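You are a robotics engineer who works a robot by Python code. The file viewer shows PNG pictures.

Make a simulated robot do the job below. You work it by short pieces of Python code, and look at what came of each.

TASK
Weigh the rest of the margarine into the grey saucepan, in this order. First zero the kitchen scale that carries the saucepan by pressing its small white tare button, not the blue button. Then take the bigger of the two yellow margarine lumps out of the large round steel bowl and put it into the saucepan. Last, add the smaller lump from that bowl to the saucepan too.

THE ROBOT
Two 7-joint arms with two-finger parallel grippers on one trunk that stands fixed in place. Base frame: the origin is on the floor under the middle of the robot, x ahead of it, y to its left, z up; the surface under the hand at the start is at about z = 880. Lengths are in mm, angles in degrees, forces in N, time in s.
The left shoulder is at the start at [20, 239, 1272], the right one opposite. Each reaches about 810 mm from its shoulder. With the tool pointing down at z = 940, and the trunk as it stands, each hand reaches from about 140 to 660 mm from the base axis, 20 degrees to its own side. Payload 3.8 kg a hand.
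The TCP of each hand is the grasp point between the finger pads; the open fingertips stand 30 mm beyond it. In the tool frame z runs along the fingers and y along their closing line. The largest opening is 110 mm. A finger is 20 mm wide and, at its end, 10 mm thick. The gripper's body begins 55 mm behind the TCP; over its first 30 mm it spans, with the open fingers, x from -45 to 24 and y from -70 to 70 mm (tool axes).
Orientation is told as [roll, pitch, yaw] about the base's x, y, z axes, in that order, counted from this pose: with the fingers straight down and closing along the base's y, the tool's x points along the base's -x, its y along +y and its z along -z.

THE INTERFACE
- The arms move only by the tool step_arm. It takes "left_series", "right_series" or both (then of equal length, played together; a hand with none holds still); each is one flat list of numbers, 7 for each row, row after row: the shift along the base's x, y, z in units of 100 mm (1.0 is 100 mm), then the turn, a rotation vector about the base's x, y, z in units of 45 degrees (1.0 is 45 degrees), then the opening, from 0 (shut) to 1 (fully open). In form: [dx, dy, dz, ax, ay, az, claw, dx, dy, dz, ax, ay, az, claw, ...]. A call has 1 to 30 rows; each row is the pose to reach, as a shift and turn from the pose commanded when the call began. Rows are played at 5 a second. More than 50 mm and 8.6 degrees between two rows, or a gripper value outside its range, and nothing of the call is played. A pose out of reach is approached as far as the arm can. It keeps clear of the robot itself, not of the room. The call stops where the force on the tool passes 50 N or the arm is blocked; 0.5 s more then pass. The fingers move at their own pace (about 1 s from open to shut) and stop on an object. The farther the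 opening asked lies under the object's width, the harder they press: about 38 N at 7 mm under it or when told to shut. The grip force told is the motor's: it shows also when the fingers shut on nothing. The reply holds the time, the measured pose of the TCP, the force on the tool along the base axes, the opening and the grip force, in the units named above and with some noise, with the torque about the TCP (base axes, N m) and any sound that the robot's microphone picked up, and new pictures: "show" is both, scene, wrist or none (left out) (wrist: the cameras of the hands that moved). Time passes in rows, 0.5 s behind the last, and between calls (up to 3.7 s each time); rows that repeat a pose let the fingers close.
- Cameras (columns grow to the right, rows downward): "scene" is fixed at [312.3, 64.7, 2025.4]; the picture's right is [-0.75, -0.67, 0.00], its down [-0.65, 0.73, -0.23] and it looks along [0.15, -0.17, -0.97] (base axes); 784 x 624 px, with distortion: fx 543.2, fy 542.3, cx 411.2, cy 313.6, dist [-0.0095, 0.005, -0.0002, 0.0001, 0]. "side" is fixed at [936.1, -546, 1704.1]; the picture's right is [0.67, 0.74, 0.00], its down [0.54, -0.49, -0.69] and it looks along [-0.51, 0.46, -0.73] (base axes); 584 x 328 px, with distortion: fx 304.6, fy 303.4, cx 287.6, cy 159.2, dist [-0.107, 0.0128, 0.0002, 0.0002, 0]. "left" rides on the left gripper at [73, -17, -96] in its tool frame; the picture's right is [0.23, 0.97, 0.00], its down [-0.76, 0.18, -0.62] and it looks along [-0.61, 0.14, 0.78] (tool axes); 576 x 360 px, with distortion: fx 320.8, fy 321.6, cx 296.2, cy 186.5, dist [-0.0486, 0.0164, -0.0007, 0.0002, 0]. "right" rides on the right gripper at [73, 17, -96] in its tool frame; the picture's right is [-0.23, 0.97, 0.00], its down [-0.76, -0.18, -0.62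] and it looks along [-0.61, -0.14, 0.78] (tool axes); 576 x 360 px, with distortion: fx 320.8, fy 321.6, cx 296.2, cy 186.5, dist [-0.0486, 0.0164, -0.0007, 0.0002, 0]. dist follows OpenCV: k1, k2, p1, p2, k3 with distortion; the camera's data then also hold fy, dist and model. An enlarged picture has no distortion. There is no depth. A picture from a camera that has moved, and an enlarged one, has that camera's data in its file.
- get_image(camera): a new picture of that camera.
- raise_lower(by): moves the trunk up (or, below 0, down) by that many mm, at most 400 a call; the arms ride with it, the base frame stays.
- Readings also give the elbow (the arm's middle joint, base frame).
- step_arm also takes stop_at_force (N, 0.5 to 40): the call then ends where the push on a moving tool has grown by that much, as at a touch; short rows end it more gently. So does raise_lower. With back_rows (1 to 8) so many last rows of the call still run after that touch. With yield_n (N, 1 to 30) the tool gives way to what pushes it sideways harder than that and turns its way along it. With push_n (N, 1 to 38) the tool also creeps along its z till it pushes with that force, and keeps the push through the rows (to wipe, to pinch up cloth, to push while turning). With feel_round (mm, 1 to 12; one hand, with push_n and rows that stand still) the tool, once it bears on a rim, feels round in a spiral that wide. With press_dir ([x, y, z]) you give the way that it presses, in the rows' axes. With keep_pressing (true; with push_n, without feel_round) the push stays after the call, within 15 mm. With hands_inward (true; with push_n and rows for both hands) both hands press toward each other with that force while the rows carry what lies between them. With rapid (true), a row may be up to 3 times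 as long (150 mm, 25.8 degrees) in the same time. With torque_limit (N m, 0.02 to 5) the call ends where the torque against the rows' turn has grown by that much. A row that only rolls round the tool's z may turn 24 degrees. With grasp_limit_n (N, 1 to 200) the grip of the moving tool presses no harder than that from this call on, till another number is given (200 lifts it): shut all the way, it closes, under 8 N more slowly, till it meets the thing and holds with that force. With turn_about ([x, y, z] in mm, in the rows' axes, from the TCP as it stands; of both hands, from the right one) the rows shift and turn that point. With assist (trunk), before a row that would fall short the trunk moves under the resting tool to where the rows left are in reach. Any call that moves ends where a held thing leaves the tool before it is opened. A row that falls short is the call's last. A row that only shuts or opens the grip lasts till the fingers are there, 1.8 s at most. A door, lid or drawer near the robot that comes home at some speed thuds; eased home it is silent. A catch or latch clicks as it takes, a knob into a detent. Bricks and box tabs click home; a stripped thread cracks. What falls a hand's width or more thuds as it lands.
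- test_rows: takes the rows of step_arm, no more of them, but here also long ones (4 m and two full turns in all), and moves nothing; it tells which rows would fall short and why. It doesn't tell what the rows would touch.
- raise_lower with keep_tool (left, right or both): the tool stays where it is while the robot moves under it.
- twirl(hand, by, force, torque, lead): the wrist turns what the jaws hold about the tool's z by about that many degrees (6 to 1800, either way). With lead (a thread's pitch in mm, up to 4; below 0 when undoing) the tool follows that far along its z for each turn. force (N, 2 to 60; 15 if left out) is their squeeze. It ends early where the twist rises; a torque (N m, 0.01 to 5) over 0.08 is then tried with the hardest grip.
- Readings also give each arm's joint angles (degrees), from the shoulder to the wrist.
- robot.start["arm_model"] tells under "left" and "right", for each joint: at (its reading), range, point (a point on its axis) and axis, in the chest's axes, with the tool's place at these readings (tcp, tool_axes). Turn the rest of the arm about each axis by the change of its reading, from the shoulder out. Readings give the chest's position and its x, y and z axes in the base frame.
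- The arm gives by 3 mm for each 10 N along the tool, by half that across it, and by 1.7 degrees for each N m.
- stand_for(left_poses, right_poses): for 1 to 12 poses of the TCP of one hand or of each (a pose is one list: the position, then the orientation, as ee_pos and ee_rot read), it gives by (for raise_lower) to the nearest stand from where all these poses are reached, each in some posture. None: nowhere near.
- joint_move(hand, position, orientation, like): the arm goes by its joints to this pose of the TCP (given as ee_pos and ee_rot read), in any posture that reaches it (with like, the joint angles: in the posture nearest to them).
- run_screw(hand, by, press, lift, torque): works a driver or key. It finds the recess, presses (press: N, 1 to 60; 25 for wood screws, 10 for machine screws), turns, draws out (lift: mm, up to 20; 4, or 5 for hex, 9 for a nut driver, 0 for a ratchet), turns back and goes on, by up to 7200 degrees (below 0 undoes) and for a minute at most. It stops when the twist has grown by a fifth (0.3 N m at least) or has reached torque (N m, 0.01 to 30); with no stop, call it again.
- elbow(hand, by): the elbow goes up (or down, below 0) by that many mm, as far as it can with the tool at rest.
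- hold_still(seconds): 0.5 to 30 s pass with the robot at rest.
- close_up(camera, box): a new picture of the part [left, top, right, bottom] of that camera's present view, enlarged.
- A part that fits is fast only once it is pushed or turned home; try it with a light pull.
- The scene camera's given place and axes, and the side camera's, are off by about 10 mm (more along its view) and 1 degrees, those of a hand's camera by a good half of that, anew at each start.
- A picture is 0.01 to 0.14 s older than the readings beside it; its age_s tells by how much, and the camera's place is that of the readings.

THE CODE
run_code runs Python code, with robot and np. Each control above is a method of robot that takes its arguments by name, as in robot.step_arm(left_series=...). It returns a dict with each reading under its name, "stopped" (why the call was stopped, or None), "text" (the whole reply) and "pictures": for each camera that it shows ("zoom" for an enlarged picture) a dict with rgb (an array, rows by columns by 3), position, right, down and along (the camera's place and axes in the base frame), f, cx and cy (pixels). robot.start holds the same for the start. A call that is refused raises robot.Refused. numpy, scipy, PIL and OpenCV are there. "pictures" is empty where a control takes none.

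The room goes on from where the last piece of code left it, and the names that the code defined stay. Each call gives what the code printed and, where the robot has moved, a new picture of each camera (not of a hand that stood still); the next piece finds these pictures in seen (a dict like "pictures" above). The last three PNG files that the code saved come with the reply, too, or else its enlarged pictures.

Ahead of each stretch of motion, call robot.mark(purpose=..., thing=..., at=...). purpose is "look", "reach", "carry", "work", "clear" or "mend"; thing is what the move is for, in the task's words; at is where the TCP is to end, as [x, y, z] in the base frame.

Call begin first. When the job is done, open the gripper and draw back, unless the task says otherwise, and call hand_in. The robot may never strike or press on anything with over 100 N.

Request:
begin()

```text
The code runs in /workdir/runs/start0.
clock: 0.0
left_ee_pos: [494.6, 81.9, 1307.2]
left_ee_rot: [0.1, -0.1, -0.1]
left_contact_force: [0.0, -0.3, 0.0]
left_torque: [-0.02, 0.02, 0.01]
left_grip_width: 109.6
left_grasp_force: 0.0
left_joint angles: [110.4, 15.2, -80.9, 67.4, 103.5, -110.4, 56.2]
left_elbow: [316.8, 295.7, 1386.2]
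right_ee_pos: [498.0, -314.0, 1319.8]
right_ee_rot: [0.0, -0.1, 0.0]
right_contact_force: [-0.6, -0.1, 0.1]
right_torque: [0.01, 0.0, 0.02]
right_grip_width: 110.1
right_grasp_force: 0.1
right_joint angles: [113.6, 42.0, -84.9, 71.2, -79.2, 115.2, -147.7]
right_elbow: [258.4, -433.8, 1379.0]
trunk travel left (down, up): [-369.0, 201.0]
chest position: [-0.7, 0.2, 1272.0]
chest axes: [[1.0, 0.0, 0.0], [0.0, 1.0, 0.0], [0.0, 0.0, 1.0]]
at 0 s; pictures: scene, right, left, side
```

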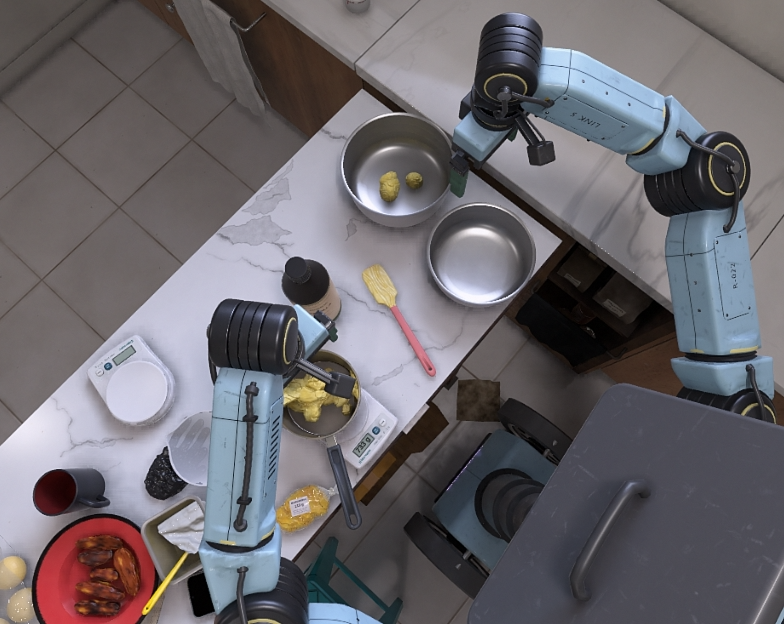

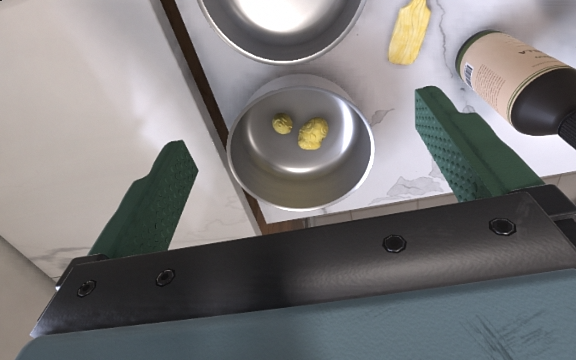

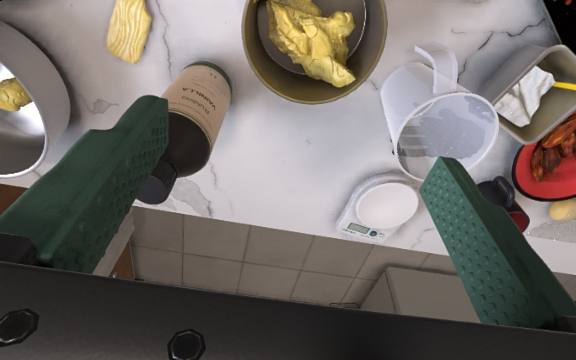

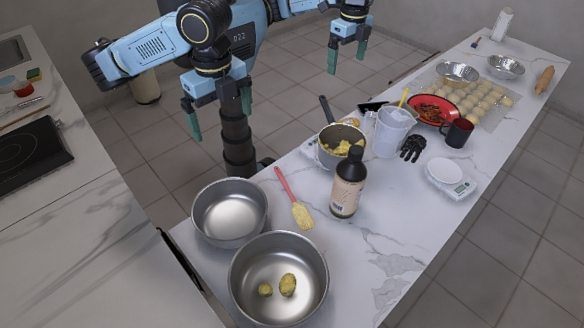

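```python
from PIL import Image
import cv2, json
print(robot.start.keys())
for k,v in robot.start['pictures'].items():
    print(k,{a:b for a,b in v.items() if a!='rgb'})
print(robot.start['arm_model'])
def sv(p,n):
    Image.fromarray(np.asarray(p['rgb']).astype(np.uint8)).save(n)
z1=robot.close_up(camera='scene',box=[270,340,420,490])['pictures']['zoom']
z2=robot.close_up(camera='scene',box=[330,100,470,240])['pictures']['zoom']
z3=robot.close_up(camera='side',box=[285,85,395,195])['pictures']['zoom']
for z in (z1,z2,z3): print({a:b for a,b in z.items() if a!='rgb'}, z['rgb'].shape)
sv(z1,'z1.png');sv(z2,'z2.png');sv(z3,'z3.png')
```

```text
dict_keys(['stopped', 'text', 'clock', 'left_ee_pos', 'left_ee_rot', 'left_contact_force', 'left_torque', 'left_grip_width', 'left_grasp_force', 'left_joint angles', 'left_elbow', 'right_ee_pos', 'right_ee_rot', 'right_contact_force', 'right_torque', 'right_grip_width', 'right_grasp_force', 'right_joint angles', 'right_elbow', 'trunk travel left (down, up)', 'chest position', 'chest axes', 'pictures', 'arm_model'])
scene {'position': array([ 312.3,   64.7, 2025.4]), 'right': array([-0.7457, -0.6663,  0.    ]), 'down': array([-0.6483,  0.7256, -0.2307]), 'along': array([ 0.1537, -0.172 , -0.973 ]), 'f': 543.2, 'cx': 411.2, 'cy': 313.6, 'fy': 542.3, 'dist': array([-0.0095,  0.005 , -0.0002,  0.0001,  0.    ]), 'model': 'radial', 'age_s': 0.097}
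right {'position': array([ 426.4, -298.5, 1416.1]), 'right': array([2.261e-01, 9.741e-01, 6.000e-04]), 'down': array([ 0.7607, -0.1769,  0.6246]), 'along': array([ 0.6084, -0.1407, -0.781 ]), 'f': 320.8, 'cx': 296.2, 'cy': 186.5, 'fy': 321.6, 'dist': array([-0.0486,  0.0164, -0.0007,  0.0002,  0.    ]), 'model': 'radial', 'age_s': 0.037}
left {'position': array([ 421.3,   64.9, 1403.5]), 'right': array([-2.280e-01,  9.736e-01,  7.000e-04]), 'down': array([0.7604, 0.1776, 0.6247]), 'along': array([ 0.6081,  0.143 , -0.7809]), 'f': 320.8, 'cx': 296.2, 'cy': 186.5, 'fy': 321.6, 'dist': array([-0.0486,  0.0164, -0.0007,  0.0002,  0.    ]), 'model': 'radial', 'age_s': 0.018}
side {'position': array([ 936.1, -546. , 1704.1]), 'right': array([0.6741, 0.7387, 0.    ]), 'down': array([ 0.5374, -0.4904, -0.686 ]), 'along': array([-0.5068,  0.4624, -0.7276]), 'f': 304.6, 'cx': 287.6, 'cy': 159.2, 'fy': 303.4, 'dist': array([-0.107 ,  0.0128,  0.0002,  0.0002,  0.    ]), 'model': 'radial', 'age_s': 0.107}
{'left': {'at': [110.42, 15.23, -80.94, 67.4, 103.54, -110.43, 56.21], 'range': [[-66.0, 170.0], [-23.0, 147.0], [-147.0, 147.0], [2.0, 144.0], [-164.0, 164.0], [-115.0, 115.0], [-172.0, 172.0]], 'point': [[20.0, 169.8, 0.0], [20.0, 238.8, 0.0], [107.5, 264.2, 32.6], [317.1, 295.3, 115.6], [389.3, 239.2, 155.3], [494.8, 81.6, 226.0], [494.8, 81.6, 171.0]], 'axis': [[0.0, -1.0, 0.0], [-0.3489, 0.0, 0.9372], [-0.9042, -0.2628, -0.3366], [0.3833, -0.1519, -0.911], [-0.5212, 0.7787, -0.3492], [-0.8311, -0.5562, 0.0001], [0.0001, 0.0001, 1.0]], 'slides': [False, False, False, False, False, False, False], 'tcp': [494.8, 81.6, 36.0], 'tool_axes': [[-1.0, -0.0001, 0.0001], [-0.0001, 1.0, -0.0001], [-0.0001, -0.0001, -1.0]]}, 'right': {'at': [113.62, 42.03, -84.95, 71.17, -79.21, 115.16, -147.66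], 'range': [[-66.0, 170.0], [-23.0, 147.0], [-147.0, 147.0], [2.0, 144.0], [-164.0, 164.0], [-115.0, 115.0], [-172.0, 172.0]], 'point': [[20.0, -169.8, 0.0], [20.0, -238.8, 0.0], [85.8, -303.6, 28.8], [256.5, -432.8, 106.2], [342.8, -412.5, 151.8], [497.6, -314.5, 237.8], [497.6, -314.4, 182.8]], 'axis': [[0.0, -1.0, 0.0], [0.4007, 0.0, -0.9162], [0.6806, -0.6695, 0.2976], [-0.4531, -0.0654, 0.889], [0.7646, 0.4843, 0.4253], [-0.5351, 0.8448, 0.0001], [0.0001, 0.0002, -1.0]], 'slides': [False, False, False, False, False, False, False], 'tcp': [497.6, -314.4, 47.8], 'tool_axes': [[-1.0, -0.0003, -0.0001], [-0.0003, 1.0, 0.0002], [0.0001, 0.0002, -1.0]]}}
{'position': array([ 312.3,   64.7, 2025.4]), 'right': array([-0.7457, -0.6663,  0.    ]), 'down': array([-0.6483,  0.7256, -0.2307]), 'along': array([ 0.1537, -0.172 , -0.973 ]), 'f': 2272.4, 'cx': 669.3, 'cy': -110.9, 'age_s': 0.097} (630, 784, 3)
{'position': array([ 312.3,   64.7, 2025.4]), 'right': array([-0.7457, -0.6663,  0.    ]), 'down': array([-0.6483,  0.7256, -0.2307]), 'along': array([ 0.1537, -0.172 , -0.973 ]), 'f': 2433.9, 'cx': 442.2, 'cy': 959.9, 'age_s': 0.097} (630, 784, 3)
{'position': array([ 936.1, -546. , 1704.1]), 'right': array([0.6741, 0.7387, 0.    ]), 'down': array([ 0.5374, -0.4904, -0.686 ]), 'along': array([-0.5068,  0.4624, -0.7276]), 'f': 886.7, 'cx': 136.3, 'cy': 221.1, 'age_s': 0.107} (327, 584, 3)
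at 0 s; pictures: z1.png, z2.png, z3.png
```

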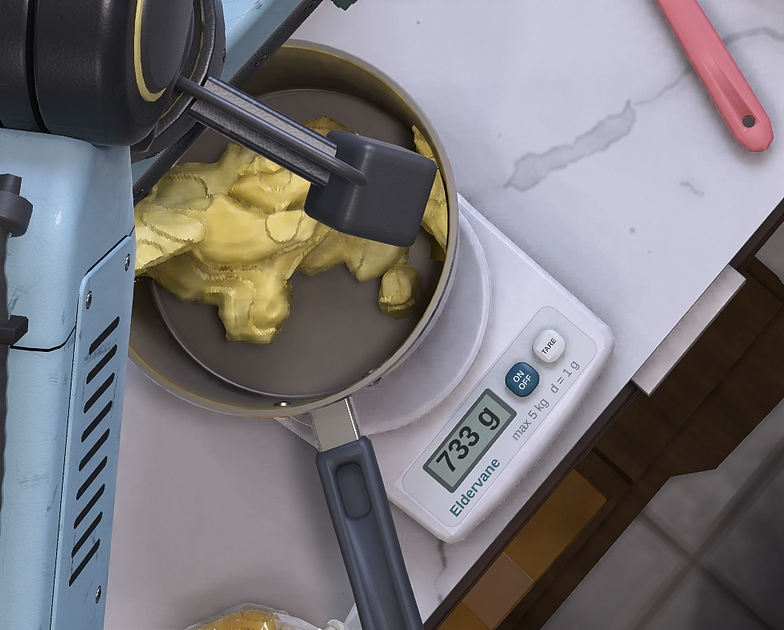

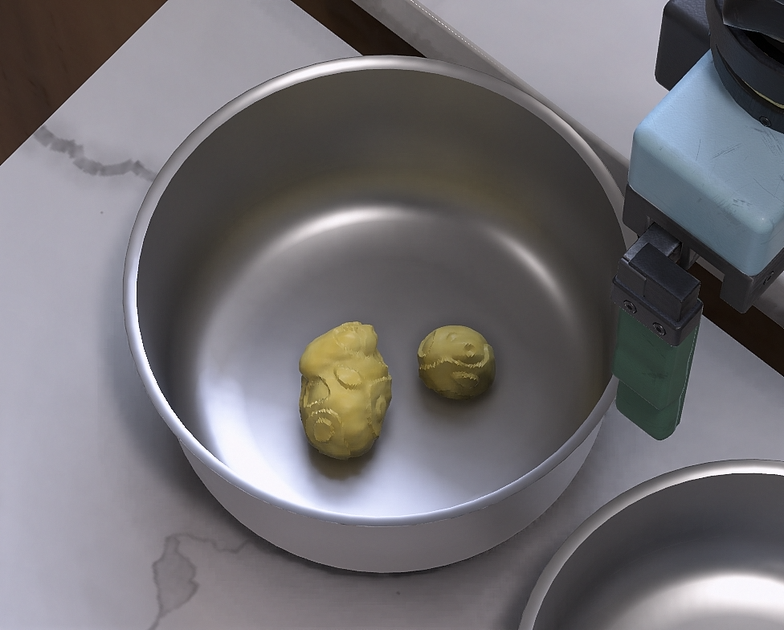

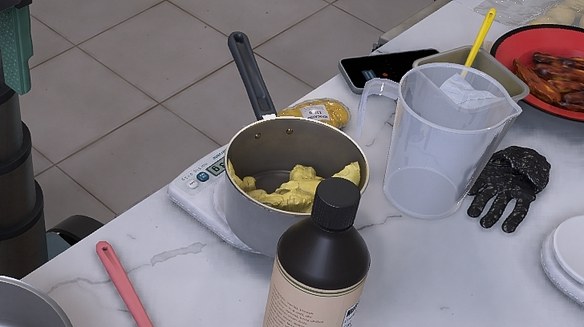

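```python
def ray(p,u,v):
    fx=p['f']; fy=p.get('fy',fx)
    if 'dist' in p:
        K=np.array([[fx,0,p['cx']],[0,fy,p['cy']],[0,0,1.]])
        x,y=cv2.undistortPoints(np.array([[[u,v]]],float),K,np.array(p['dist'],float))[0,0]
    else:
        x=(u-p['cx'])/fx;y=(v-p['cy'])/fy
    d=np.array(p['along'])+x*np.array(p['right'])+y*np.array(p['down'])
    return np.array(p['position'],float),d/np.linalg.norm(d)
def onz(p,u,v,z):
    o,d=ray(p,u,v); return o+d*(z-o[2])/d[2]
def tri(*obs):
    A=np.zeros((3,3));b=np.zeros(3);R=[]
    for p,u,v in obs:
        o,d=ray(p,u,v);M=np.eye(3)-np.outer(d,d);A+=M;b+=M@o;R.append((o,M))
    X=np.linalg.solve(A,b)
    return X.round(1),[round(float(np.linalg.norm(M@(X-o))),1) for o,M in R]
def proj(p,X):
    X=np.atleast_2d(np.array(X,float))-p['position']
    c=np.stack([X@p['right'],X@p['down'],X@p['along']],1)
    K=np.array([[p['f'],0,p['cx']],[0,p.get('fy',p['f']),p['cy']],[0,0,1.]])
    return cv2.projectPoints(c,np.zeros(3),np.zeros(3),K,np.array(p.get('dist',np.zeros(5)),float))[0][:,0]
def cu(cam,box,n=None):
    z=robot.close_up(camera=cam,box=box)['pictures']['zoom']
    if n: sv(z,n)
    return z
P0=robot.start['pictures']
z4=cu('side',[292,125,352,165],'z4.png')
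z5=cu('side',[215,220,345,328],'z5.png')
z6=cu('right',[215,65,385,220],'z6.png')
```

```text
at 0 s; pictures: z4.png, z5.png, z6.png
```

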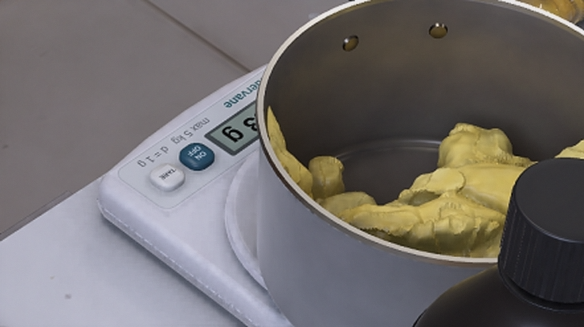

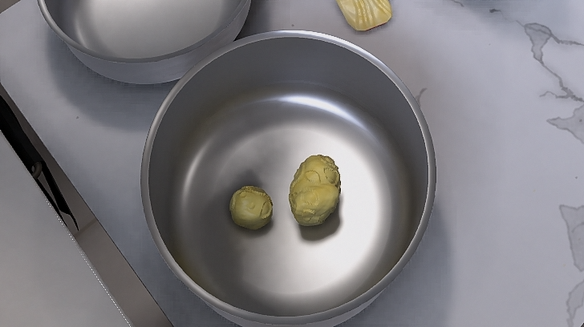

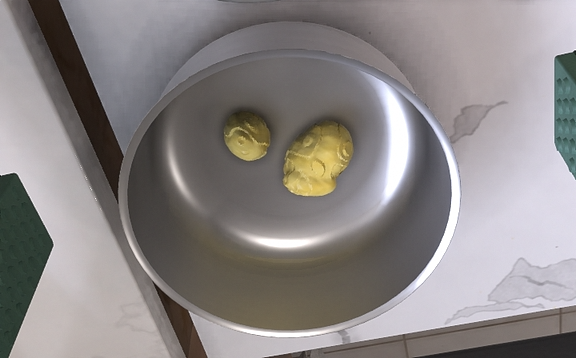

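```python
print('tare',tri((z1,549,346),(z4,166,175)))
print('onoff',tri((z1,521,379),(z4,196,155)))
print('small',tri((z2,456,362),(z5,251,207),(z6,247,135)), tri((z2,456,362),(z5,251,207)),tri((z5,251,207),(z6,247,135)))
print('big',tri((z2,346,390),(z5,315,190),(z6,318,158)))
from scipy.optimize import least_squares
def fitcircle(obs,x0):
    def res(q):
        r=[]
        for p,pts in obs:
            for u,v in pts:
                X=onz(p,u,v,q[2]); r.append(np.hypot(X[0]-q[0],X[1]-q[1])-q[3])
        return r
    s=least_squares(res,x0); return s.x.round(1),np.round(s.fun,1)
print('bowl',fitcircle([(z2,[(124,290),(380,56),(380,524),(200,123),(570,120),(180,440),(570,448)]),(z5,[(141,180),(290,31),(436,180),(185,80),(190,291),(400,272)]),(z6,[(119,200),(290,49),(461,195),(290,337)])],[640,-340,980,110]))
print('pan',fitcircle([(z1,[(458,230),(300,41),(290,416),(400,84),(410,358),(160,385)]),(z3,[(225,160),(295,117),(369,172),(290,215)]),(P0['left'],[(242,30),(312,104),(388,25)])],[440,90,1000,80]))
print('rivets',tri((z1,283,404),(z4,438,30)),tri((z1,374,376),(z4,350,43)))
print('bottle top',tri((P0['scene'],296,267),(z3,338,192)))
print('spat hole',tri((z1,749,121),(z3,104,248)))
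print('handle end',tri((P0['scene'],354,524),(z3,237,38)))
```

```text
tare (array([377.4,  70.3, 897.1]), [6.4, 6.4])
onoff (array([376.8,  90.9, 896.4]), [6.4, 6.4])
small (array([ 689.5, -385.1,  884.7]), [11.5, 11.3, 0.4]) (array([ 689.4, -384.9,  884.5]), [11.4, 11.4]) (array([ 685.1, -389.4,  889.3]), [5.1, 5.1])
big (array([ 719. , -333.3,  890.7]), [10.9, 10.5, 0.8])
bowl (array([ 709.9, -355.3,  978.3,  123.4]), array([10.5, -2.2,  0.2,  7.3, -7.4,  9.6, -9.3, 10.5,  0.2, -9.7,  5.1,
        7.4, -6.7, -2.6, -4.1, -4.4, -4.4]))
pan (array([504. , 112.4, 993. ,  85.3]), array([-5.7, -4.4,  2.1, -5.6,  0.4,  4.6,  5.5, -0.4, -8.5,  1.4,  6.2,
        8.2, -3.7]))
rivets (array([445.3, 169.4, 972.5]), [5.5, 5.5]) (array([423.8, 133.5, 971.9]), [4.9, 4.9])
bottle top (array([ 646.1,  -26.1, 1144.2]), [7.6, 7.6])
spat hole (array([377.4, -79.9, 884.5]), [7.7, 7.7])
handle end (array([ 289.9,  234.9, 1001.1]), [5.0, 5.0])
at 0 s; pictures: none, as the robot has not moved
```

```python
z7=cu('side',[170,70,270,150],'z7.png')
z8=cu('side',[310,15,385,80],'z8.png')
z9=cu('scene',[265,245,365,355],'z9.png')
for h in ('left','right'):
    T=np.array(robot.start[h+'_ee_pos'])
    for s in (1,-1):
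        X=T+[0,s*60,-30]
        print(h,s,[ (n,proj(p,X).round(0).tolist()) for n,p in (('z2',z2),('z7',z7),('z8',z8),('z9',z9),('hand',P0[h]))])
```

```text
left 1 [('z2', [[-172.0, 1322.0]]), ('z7', [[863.0, -35.0]]), ('z8', [[355.0, 232.0]]), ('z9', [[159.0, 854.0]]), ('hand', [[416.0, 167.0]])]
left -1 [('z2', [[100.0, 1034.0]]), ('z7', [[750.0, 27.0]]), ('z8', [[221.0, 304.0]]), ('z9', [[505.0, 488.0]]), ('hand', [[160.0, 115.0]])]
right 1 [('z2', [[667.0, 406.0]]), ('z7', [[420.0, 191.0]]), ('z8', [[-169.0, 498.0]]), ('z9', [[1229.0, -314.0]]), ('hand', [[435.0, 111.0]])]
right -1 [('z2', [[899.0, 161.0]]), ('z7', [[229.0, 293.0]]), ('z8', [[-394.0, 618.0]]), ('z9', [[1524.0, -626.0]]), ('hand', [[176.0, 163.0]])]
at 0 s; pictures: z7.png, z8.png, z9.png
```

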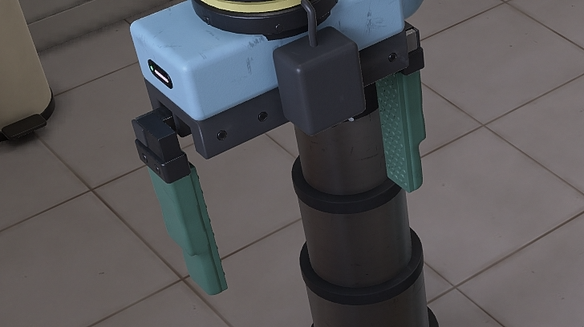

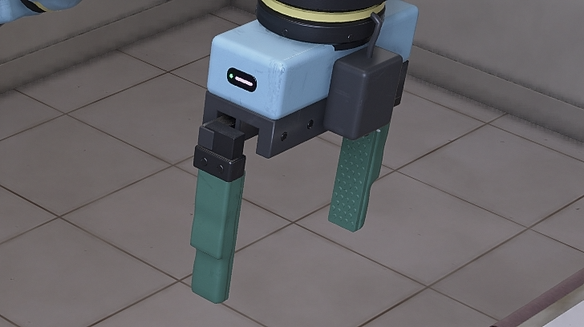

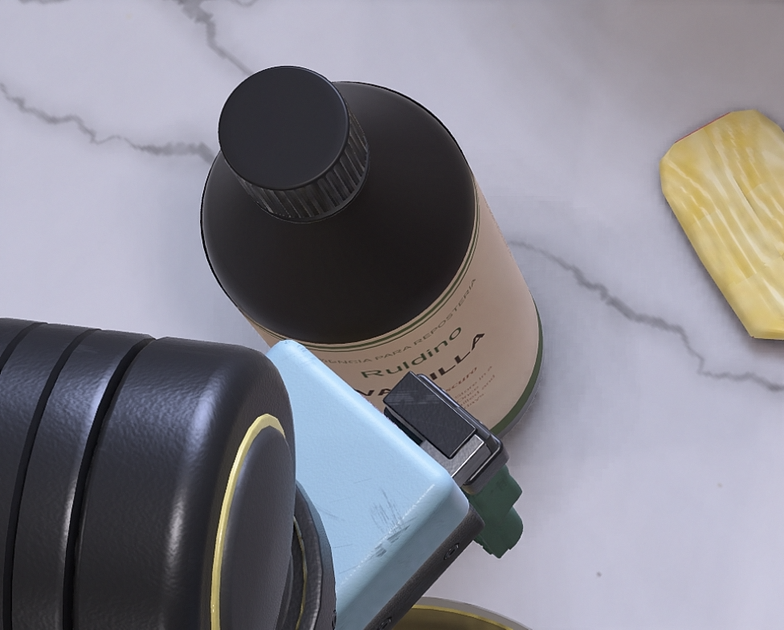

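```python
a1=cu('left',[95,75,215,150]);a2=cu('left',[385,135,505,210])
a3=cu('right',[115,120,235,195]);a4=cu('right',[380,70,500,145])
im=np.vstack([np.hstack([a1['rgb'],a2['rgb']]),np.hstack([a3['rgb'],a4['rgb']])])
print(a1['rgb'].shape)
im=(255*(im/255.)**0.7).astype(np.uint8)
Image.fromarray(im).save('f.png')
for h,zs in (('left',(a1,a2)),('right',(a3,a4))):
    T=np.array(robot.start[h+'_ee_pos'])
    for s,z in zip((-1,1),zs):
        print(h,s,proj(z,[T+[dx,s*y,-30] for dx,y in ((-10,55),(10,55),(-10,65))]).round(0).tolist(), z['f'])
```

```text
(358, 576, 3)
left -1 [[372.0, 103.0], [374.0, 296.0], [254.0, 78.0]] 1489.4
left 1 [[148.0, 63.0], [63.0, 219.0], [241.0, 82.0]] 1494.6
right -1 [[299.0, 115.0], [385.0, 275.0], [205.0, 135.0]] 1505.1
right 1 [[206.0, 106.0], [203.0, 302.0], [325.0, 80.0]] 1489.4
at 0 s; pictures: f.png
```

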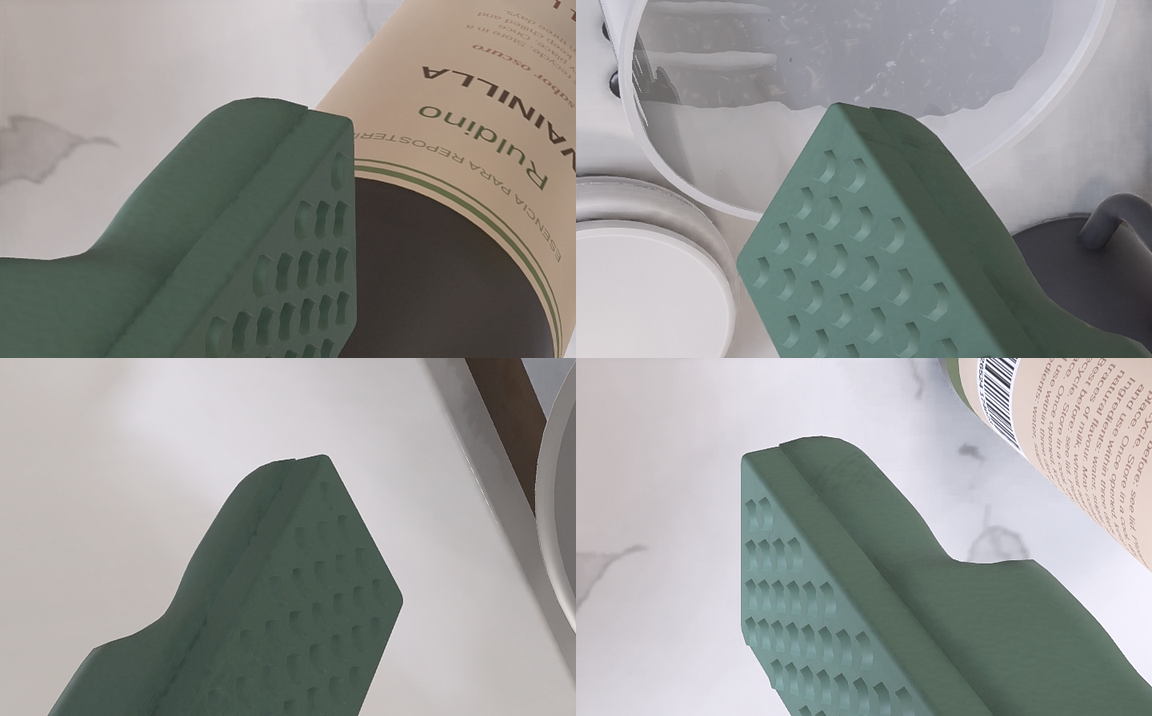

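```python
def mosaic(cam,k=3):
    p=robot.get_image(camera=cam)['pictures'][cam]
    H,W=p['rgb'].shape[:2]
    f=p['f']*k; cx=(p['cx']+20)*k; cy=(p['cy']+20)*k
    Wo,Ho=int((W+40)*k),int((H+40)*k)
    acc=np.zeros((Ho,Wo,3),np.float32);wt=np.zeros((Ho,Wo),np.float32)
    n=k+1
    for i in range(n):
        for j in range(n):
            l=(W-W/k)*i/(n-1);t=(H-H/k)*j/(n-1)
            z=cu(cam,[int(l),int(t),int(l+W/k),int(t+H/k)])
            s=f/z['f']
            M=np.array([[s,0,cx-s*z['cx']],[0,s,cy-s*z['cy']]])
            h,w=z['rgb'].shape[:2]
            w0=np.outer(np.minimum(np.arange(h),np.arange(h)[::-1])+.01,np.minimum(np.arange(w),np.arange(w)[::-1])+.01).astype(np.float32)
            ww=cv2.warpAffine(w0,M,(Wo,Ho))
            acc+=cv2.warpAffine(z['rgb'].astype(np.float32),M,(Wo,Ho),borderMode=cv2.BORDER_REPLICATE)*ww[...,None];wt+=ww
    return dict(rgb=(acc/np.maximum(wt,1e-6)[...,None]).clip(0,255).astype(np.uint8),position=z['position'],right=z['right'],down=z['down'],along=z['along'],f=f,cx=cx,cy=cy)
M0={c:mosaic(c,3) for c in ('scene','side','left','right')}
def rect(p,z=880,x0=300,x1=1000,y0=-550,y1=600,s=1.0):
    # picture: rows = -x (far at top), cols = -y
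    xs=x1-np.arange(int((x1-x0)*s))/s; ys=y1-np.arange(int((y1-y0)*s))/s
    X,Y=np.meshgrid(xs,ys,indexing='ij')
    Q=np.stack([X,Y,np.full_like(X,z)],-1)-p['position']
    d=Q@p['along']
    u=p['f']*(Q@p['right'])/d+p['cx'];v=p['f']*(Q@p['down'])/d+p['cy']
    return cv2.remap(p['rgb'],u.astype(np.float32),v.astype(np.float32),cv2.INTER_LINEAR)
RR={c:rect(M0[c]) for c in M0}
Image.fromarray(np.vstack([RR['scene'],RR['side']])).save('r1.png')
Image.fromarray(np.vstack([RR['left'],RR['right']])).save('r2.png')
```

```text
at 0 s; pictures: r1.png, r2.png
```

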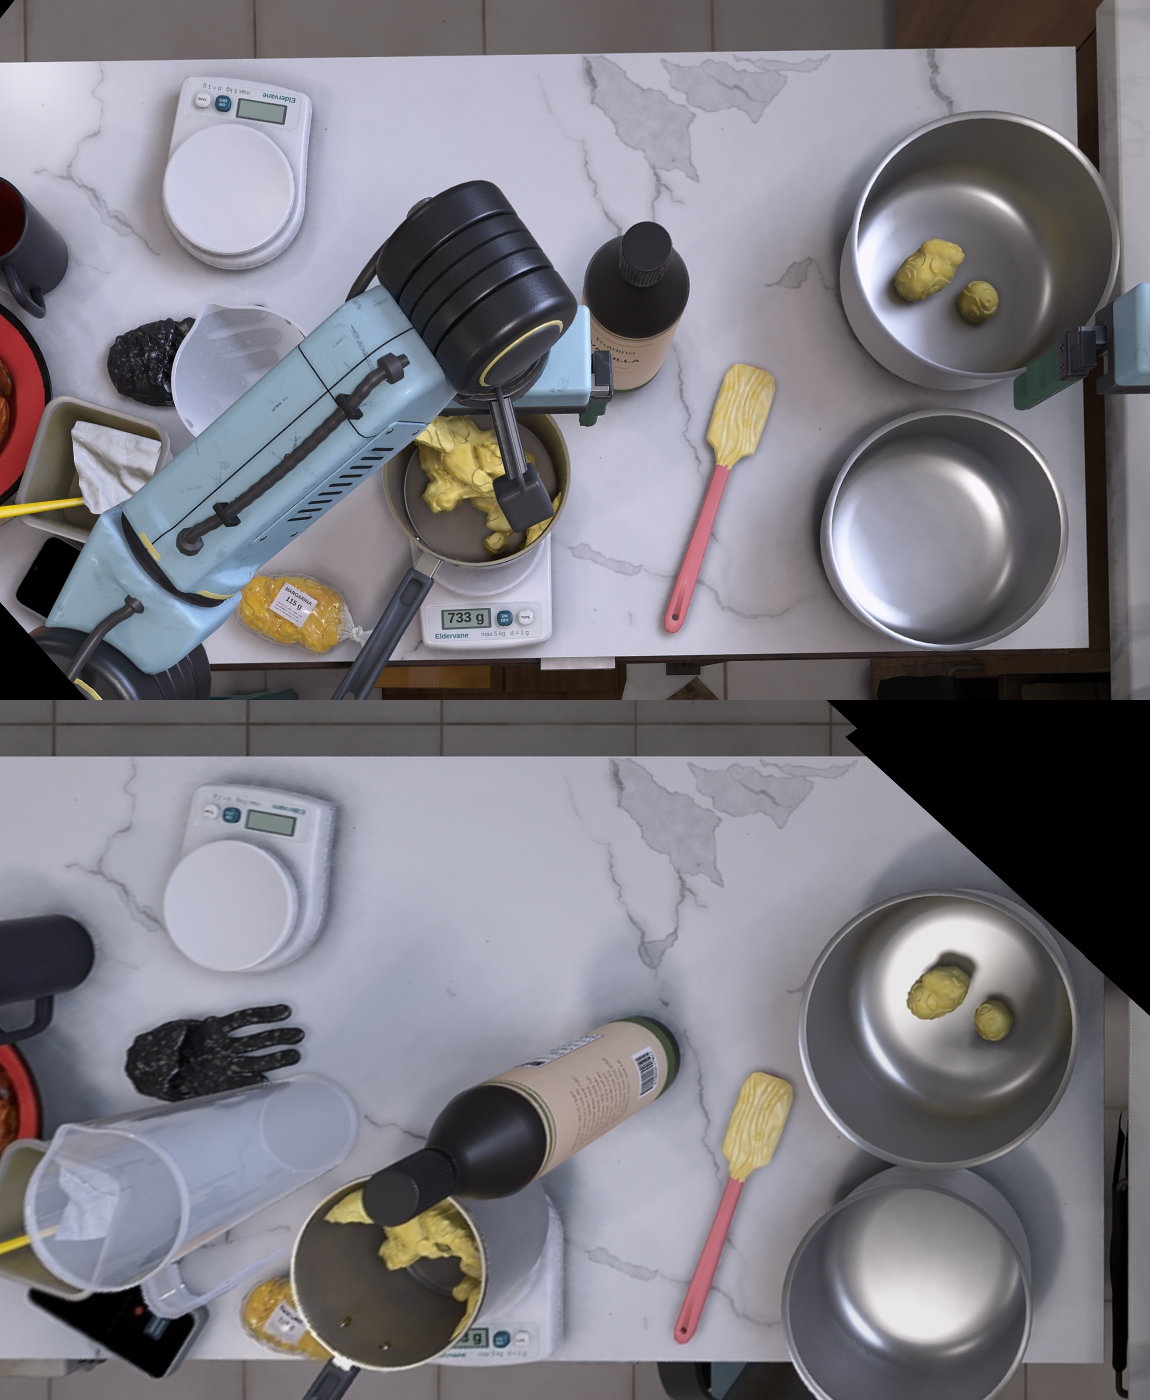

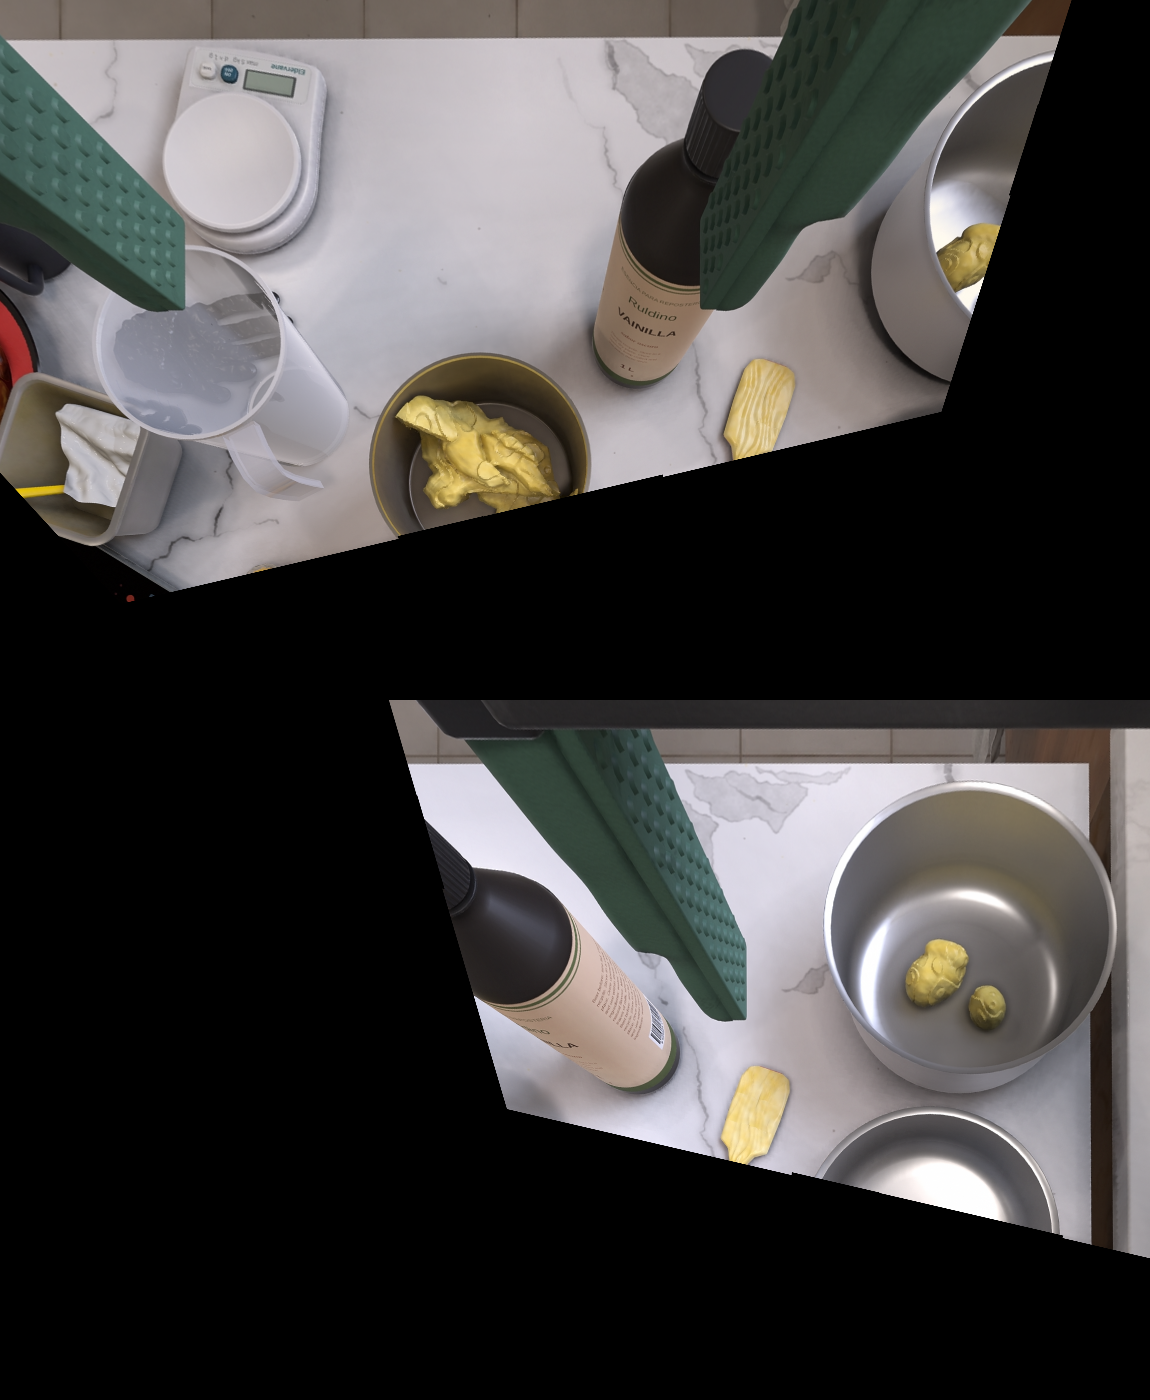

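```python
from scipy.spatial.transform import Rotation as Ro
def hp(im):
    g=cv2.cvtColor(im,cv2.COLOR_RGB2GRAY).astype(np.float32)
    return cv2.GaussianBlur(g,(0,0),1.0)-cv2.GaussianBlur(g,(0,0),6)
G={c:hp(RR[c]) for c in RR}
def refine(ca,pa,cb,pb,r=14,s=6):
    t=G[ca][pa[1]-r:pa[1]+r+1,pa[0]-r:pa[0]+r+1]
    w=G[cb][pb[1]-r-s:pb[1]+r+s+1,pb[0]-r-s:pb[0]+r+s+1]
    m=cv2.matchTemplate(w,t,cv2.TM_CCOEFF_NORMED)
    m2=cv2.resize(m,None,fx=5,fy=5,interpolation=cv2.INTER_CUBIC)
    _,mx,_,l=cv2.minMaxLoc(m2)
    return (pb[0]-s+(l[0]-2)/5,pb[1]-s+(l[1]-2)/5),mx
F=[{'scene':(68,173),'side':(100,166)},
{'scene':(100,112),'side':(130,108),'left':(110,90)},
{'scene':(690,176),'side':(716,182)},
{'scene':(755,117),'side':(780,124),'right':(776,127)},
{'scene':(812,66),'side':(838,76),'right':(833,80)},
{'scene':(592,76),'side':(620,78),'left':(615,60)},
{'scene':(588,178),'side':(612,181),'left':(610,166)},
{'scene':(792,277),'left':(815,272),'right':(807,285)},
{'scene':(686,402),'side':(703,408),'left':(704,398),'right':(701,405)},
{'scene':(585,552),'side':(596,555)},
{'scene':(630,568),'side':(641,572)},
{'scene':(745,612),'side':(755,620)},
{'scene':(678,72),'side':(705,76),'right':(702,81)},
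{'side':(452,293),'left':(442,280)},
]
tp=[]
for f in F:
    ks=list(f);o={ks[0]:f[ks[0]]}
    for k in ks[1:]:
        q,m=refine(ks[0],f[ks[0]],k,f[k]); print(k,f[k],q,round(m,2))
        if m>0.6:o[k]=q
    if len(o)>1:tp.append(o)
tp.append({'scene':(1075,47),'right':(1089,64)})
def r2n(c,q): # rect px -> normalised cam coords
    X=np.array([1000-q[1],600-q[0],880.])-M0[c]['position'];p=M0[c]
    return np.array([X@p['right'],X@p['down']])/(X@p['along'])
def nz(z,u,v): return np.array([(u-z['cx'])/z['f'],(v-z['cy'])/z['f']])
TP=[{c:r2n(c,q) for c,q in o.items()} for o in tp]
FP=[{'scene':nz(z1,549,346),'side':nz(z4,166,175)},
{'scene':nz(z1,521,379),'side':nz(z4,196,155)},
{'scene':nz(z2,456,362),'side':nz(z5,251,207),'right':nz(z6,247,135)},
{'scene':nz(z2,346,390),'side':nz(z5,315,190),'right':nz(z6,318,158)},
{'scene':nz(z1,283,404),'side':nz(z4,438,30)},
{'scene':nz(z1,749,121),'side':nz(z3,104,248)},
{'scene':r2n('scene',(223,103)),'side':r2n('side',(231,115)),'left':r2n('left',(229,73))},
{'scene':r2n('scene',(647,246)),'side':r2n('side',(391,497)),'left':r2n('left',(742,90))},
]
L=np.array(robot.start['left_ee_pos']);Rr=np.array(robot.start['right_ee_pos'])
KP=[('scene',Rr+[0,60,-30],nz(z2,647.5,415),1.5),('scene',L+[0,-60,-30],nz(z9,480,519),2),
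('side',Rr+[0,60,-30],nz(z7,405,182),1.5),('side',Rr+[0,-60,-30],nz(z7,209,284),1.5),
('side',L+[0,60,-30],nz(z8,346,223),1.5),('side',L+[0,-60,-30],nz(z8,210,295),1.5),
('left',L+[-10,-55,-30],nz(a1,354,116),.7),('left',L+[10,-55,-30],nz(a1,357,325),.7),
('left',L+[-10,55,-30],nz(a2,259,100),.7),('left',L+[10,55,-30],nz(a2,159,260),.7),
('right',Rr+[-10,-55,-30],nz(a3,328,95),.7),('right',Rr+[10,-55,-30],nz(a3,404,243),.7),
('right',Rr+[-10,55,-30],nz(a4,166,96),.7),('right',Rr+[10,55,-30],nz(a4,165,277),.7)]
cams=['scene','side','left','right']
def corr(p,d):
    R=np.stack([p['right'],p['down'],p['along']],1)
    q=dict(p);q['position']=p['position']+R@d[:3];R2=R@Ro.from_rotvec(np.radians(d[3:])).as_matrix()
    q['right'],q['down'],q['along']=R2.T;return q
def pn(p,X):
    X=X-p['position'];d=X@p['along'];return np.array([X@p['right'],X@p['down']])/d,d
def res(x):
    C={c:corr(M0[c],x[6*i:6*i+6]) for i,c in enumerate(cams)};r=[]
    for i,c in enumerate(cams):
        k=1 if i<2 else .6
        r+=list(x[6*i:6*i+6]/(k*np.array([8,8,18,.8,.8,.8])))
    zt=x[24];r.append((zt-880)/6);j=25
    for o in TP:
        X=np.array([x[j],x[j+1],zt]);j+=2
        for c,n in o.items():
            m,d=pn(C[c],X);r+=list((m-n)*d/0.6)
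    for o in FP:
        X=x[j:j+3];j+=3
        for c,n in o.items():
            m,d=pn(C[c],X);r+=list((m-n)*d/1.0)
    for c,X,n,s in KP:
        m,d=pn(C[c],X);r+=list((m-n)*d/s)
    return np.array(r)
x0=[0]*24+[880]
for o in tp:
    q=list(o.values())[0];x0+=[1000-q[1],600-q[0]]
for o in FP:x0+=[600,0,900]
s=least_squares(res,np.array(x0,float),loss='soft_l1')
D={c:s.x[6*i:6*i+6] for i,c in enumerate(cams)}
for c in D:print(c,D[c].round(2))
print(s.x[24],s.x[-3*len(FP):].reshape(-1,3).round(1));print(s.fun.round(1))
```

```text
side (100, 166) (98.6, 167.8) 1.0
side (130, 108) (131.4, 107.2) 0.99
left (110, 90) (113.2, 92.0) 0.99
side (716, 182) (714.6, 180.6) 1.0
side (780, 124) (780.6, 122.4) 1.0
right (776, 127) (776.2, 127.4) 1.0
side (838, 76) (839.4, 71.6) 1.0
right (833, 80) (832.6, 78.6) 1.0
side (620, 78) (619.2, 79.2) 1.0
left (615, 60) (614.2, 61.2) 1.0
side (612, 181) (612.6, 180.8) 1.0
left (610, 166) (607.6, 165.6) 0.98
left (815, 272) (814.2, 271.4) 0.98
right (807, 285) (809.4, 282.6) 0.97
side (703, 408) (705.6, 407.6) 1.0
left (704, 398) (702.6, 397.4) 1.0
right (701, 405) (704.2, 403.2) 1.0
side (596, 555) (602.4, 556.2) 0.98
side (641, 572) (646.0, 572.8) 1.0
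side (755, 620) (759.6, 619.6) 0.97
side (705, 76) (704.6, 75.8) 1.0
right (702, 81) (702.4, 82.6) 1.0
left (442, 280) (443.2, 281.6) 0.97
scene [ 1.58  0.55 14.8   0.48  0.17  1.08]
side [ 3.09  1.51  9.68 -0.14  0.41 -0.26]
left [-5.32 -4.07 14.09  0.32  0.33  0.21]
right [ 0.42  2.92 -8.93 -0.28 -0.03  0.14]
878.7774337922708 [[ 388.9   64.2  903.4]
 [ 388.7   84.4  902.9]
 [ 690.9 -386.   891.1]
 [ 720.4 -335.   898.4]
 [ 456.5  159.9  979.3]
 [ 386.9  -82.7  888.8]
 [ 892.1  347.1  904.1]
 [ 650.9  -33.5 1147.1]]
[ 0.2  0.1  0.8  0.6  0.2  1.3  0.4  0.2  0.5 -0.2  0.5 -0.3 -1.1 -0.8
  1.3  0.7  0.7  0.4  0.1  0.6 -0.8 -0.6 -0.1  0.3 -0.2  0.1 -0.   0.1
 -0.1 -0.1 -0.2 -0.3 -0.1  0.1  0.3  0.1  0.1  0.1  0.1 -0.   0.2 -0.
  0.2 -0.  -0.  -0.1 -0.4  0.2 -0.7 -0.3  0.2  0.4  0.2  0.1  0.3  0.3
  0.  -0.3 -0.  -0.1  0.4  0.2 -0.5 -0.  -0.1 -0.2  0.5  0.1 -0.7  0.1
  0.1  0.3  0.3 -0.3 -0.6  0.5  0.3  0.6 -0.3  0.7 -0.3 -0.1 -0.  -0.1
 -0.  -0.1  0.2 -0.1  0.2 -0.3 -0.  -0.4  0.2  0.2 -0.  -0.2  0.1  0.1
  0.1  0.2 -0.   0.2  0.1 -0.1  0.  -0.1 -0.   0.1 -0.   0.1 -0.  -0.1
  0.2  0.1 -0.1 -0.3  0.1 -0.7  0.5 -0.1 -0.2 -1.1  0.3 -0.3 -0.  -0.3
  0.   0.2 -0.   0.2  0.   0.  -0.  -0.   0.   0.1  0.  -0.1  0.5  0.7
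  0.  -0.9 -0.3  0.2 -0.8  0.3  0.3 -0.4 -0.2 -0.2 -0.1 -0.4 -0.3 -0.2
 -0.4  0.6 -0.2  0.6  0.4 -0.3 -0.6 -0.7  0.6 -0.1 -0.4  0.6  0.3 -0.2
 -0.3 -0.1  0.3]
at 0 s; pictures: none, as the robot has not moved
```

```python
Z1,Z2,Z9=[corr(z,D['scene']) for z in (z1,z2,z9)]
Z3,Z4,Z5=[corr(z,D['side']) for z in (z3,z4,z5)]
Z6=corr(z6,D['right']);PC={c:corr(P0[c],D[c]) for c in cams};MC={c:corr(M0[c],D[c]) for c in cams}
print('bowl',fitcircle([(Z2,[(124,290),(380,56),(380,524),(200,123),(570,120),(180,440),(570,448)]),(Z5,[(141,180),(290,31),(436,180),(185,80),(190,291),(400,272)]),(Z6,[(119,200),(290,49),(461,195),(290,337)])],[640,-340,980,110]))
print('pan',fitcircle([(Z1,[(458,230),(300,41),(290,416),(400,84),(410,358),(160,385)]),(Z3,[(225,160),(295,117),(369,172),(290,215)]),(PC['left'],[(242,30),(312,104),(388,25)])],[440,90,1000,80]))
print('bowl2',fitcircle([(PC['scene'],[(427,252),(480,203),(536,255),(482,307)]),(PC['side'],[(191,212),(232,177),(268,205),(226,240)])],[470,-340,960,110]))
print('handle end',tri((PC['scene'],354,524),(Z3,237,38)))
# visual hull of the lumps
def ymask(z):
    h=cv2.cvtColor(z['rgb'],cv2.COLOR_RGB2HSV)
    m=((h[...,0]>17)&(h[...,0]<35)&(h[...,1]>95)&(h[...,2]>35)).astype(np.uint8)
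    from scipy.ndimage import binary_fill_holes
    return binary_fill_holes(cv2.morphologyEx(m,cv2.MORPH_CLOSE,np.ones((5,5))))
def hull(Zs,g):
    ok=np.ones(len(g),bool)
    for z in Zs:
        m=ymask(z);Q=g-z['position'];d=Q@z['along']
        u=np.round(z['f']*(Q@z['right'])/d+z['cx']).astype(int);v=np.round(z['f']*(Q@z['down'])/d+z['cy']).astype(int)
        ok&=m[v.clip(0,m.shape[0]-1),u.clip(0,m.shape[1]-1)]
    return ok
g=np.stack(np.meshgrid(np.arange(650,780.),np.arange(-430,-280.),np.arange(875,940.),indexing='ij'),-1)
ok=hull([Z2,Z5,Z6],g.reshape(-1,3)).reshape(g.shape[:3])
from scipy.ndimage import label
lb,n=label(ok);LU=[]
for i in range(1,n+1):
    Q=g[lb==i]
    if len(Q)<500:continue
    c=Q.mean(0);w,V=np.linalg.eigh(np.cov(Q[:,:2].T));e=(Q-c)[:,:2]@V
    print(len(Q),c.round(1),'long axis',np.degrees(np.arctan2(V[1,1],V[0,1])).round(),e.min(0).round(),e.max(0).round(),Q[:,2].min(),Q[:,2].max());LU.append(Q)
Image.fromarray(np.hstack([rect(z,897,620,820,-450,-250,2) for z in (Z2,Z5,Z6)])).save('r1.png')
Image.fromarray(np.hstack([rect(z,940,400,620,0,220,2) for z in (Z1,Z3,MC['left'])])).save('r2.png')
```

```text
bowl (array([ 712.2, -357.3,  983.3,  121. ]), array([-0.7, -0.7, -0.1,  0.1,  2.4,  0.6, -0.7,  0.5,  0.8, -0. , -2.4,
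        0.4, -0.9, -0.5,  0.3,  1.1, -0.3]))
pan (array([510.5, 105.1, 997.2,  83.4]), array([-0.3,  0.1, -0.3,  0.8,  2.1, -0.7, -1.8,  0.1, -0.2,  0.1, -0.4,
        0.4,  0. ]))
bowl2 (array([ 455.8, -321.7,  962.9,  111.2]), array([-0.2,  1.5,  0.4,  1.3, -0.3, -1.4,  0.3, -1.5]))
handle end (array([ 304. ,  226.5, 1005.4]), [0.5, 0.5])
32669 [ 690.7 -385.5  895.1] long axis -145.0 [-18. -19.] [17. 18.] 875.0 932.0
98822 [ 719.4 -334.3  903.8] long axis 117.0 [-23. -33.] [22. 31.] 875.0 939.0
at 0 s; pictures: r1.png, r2.png
```

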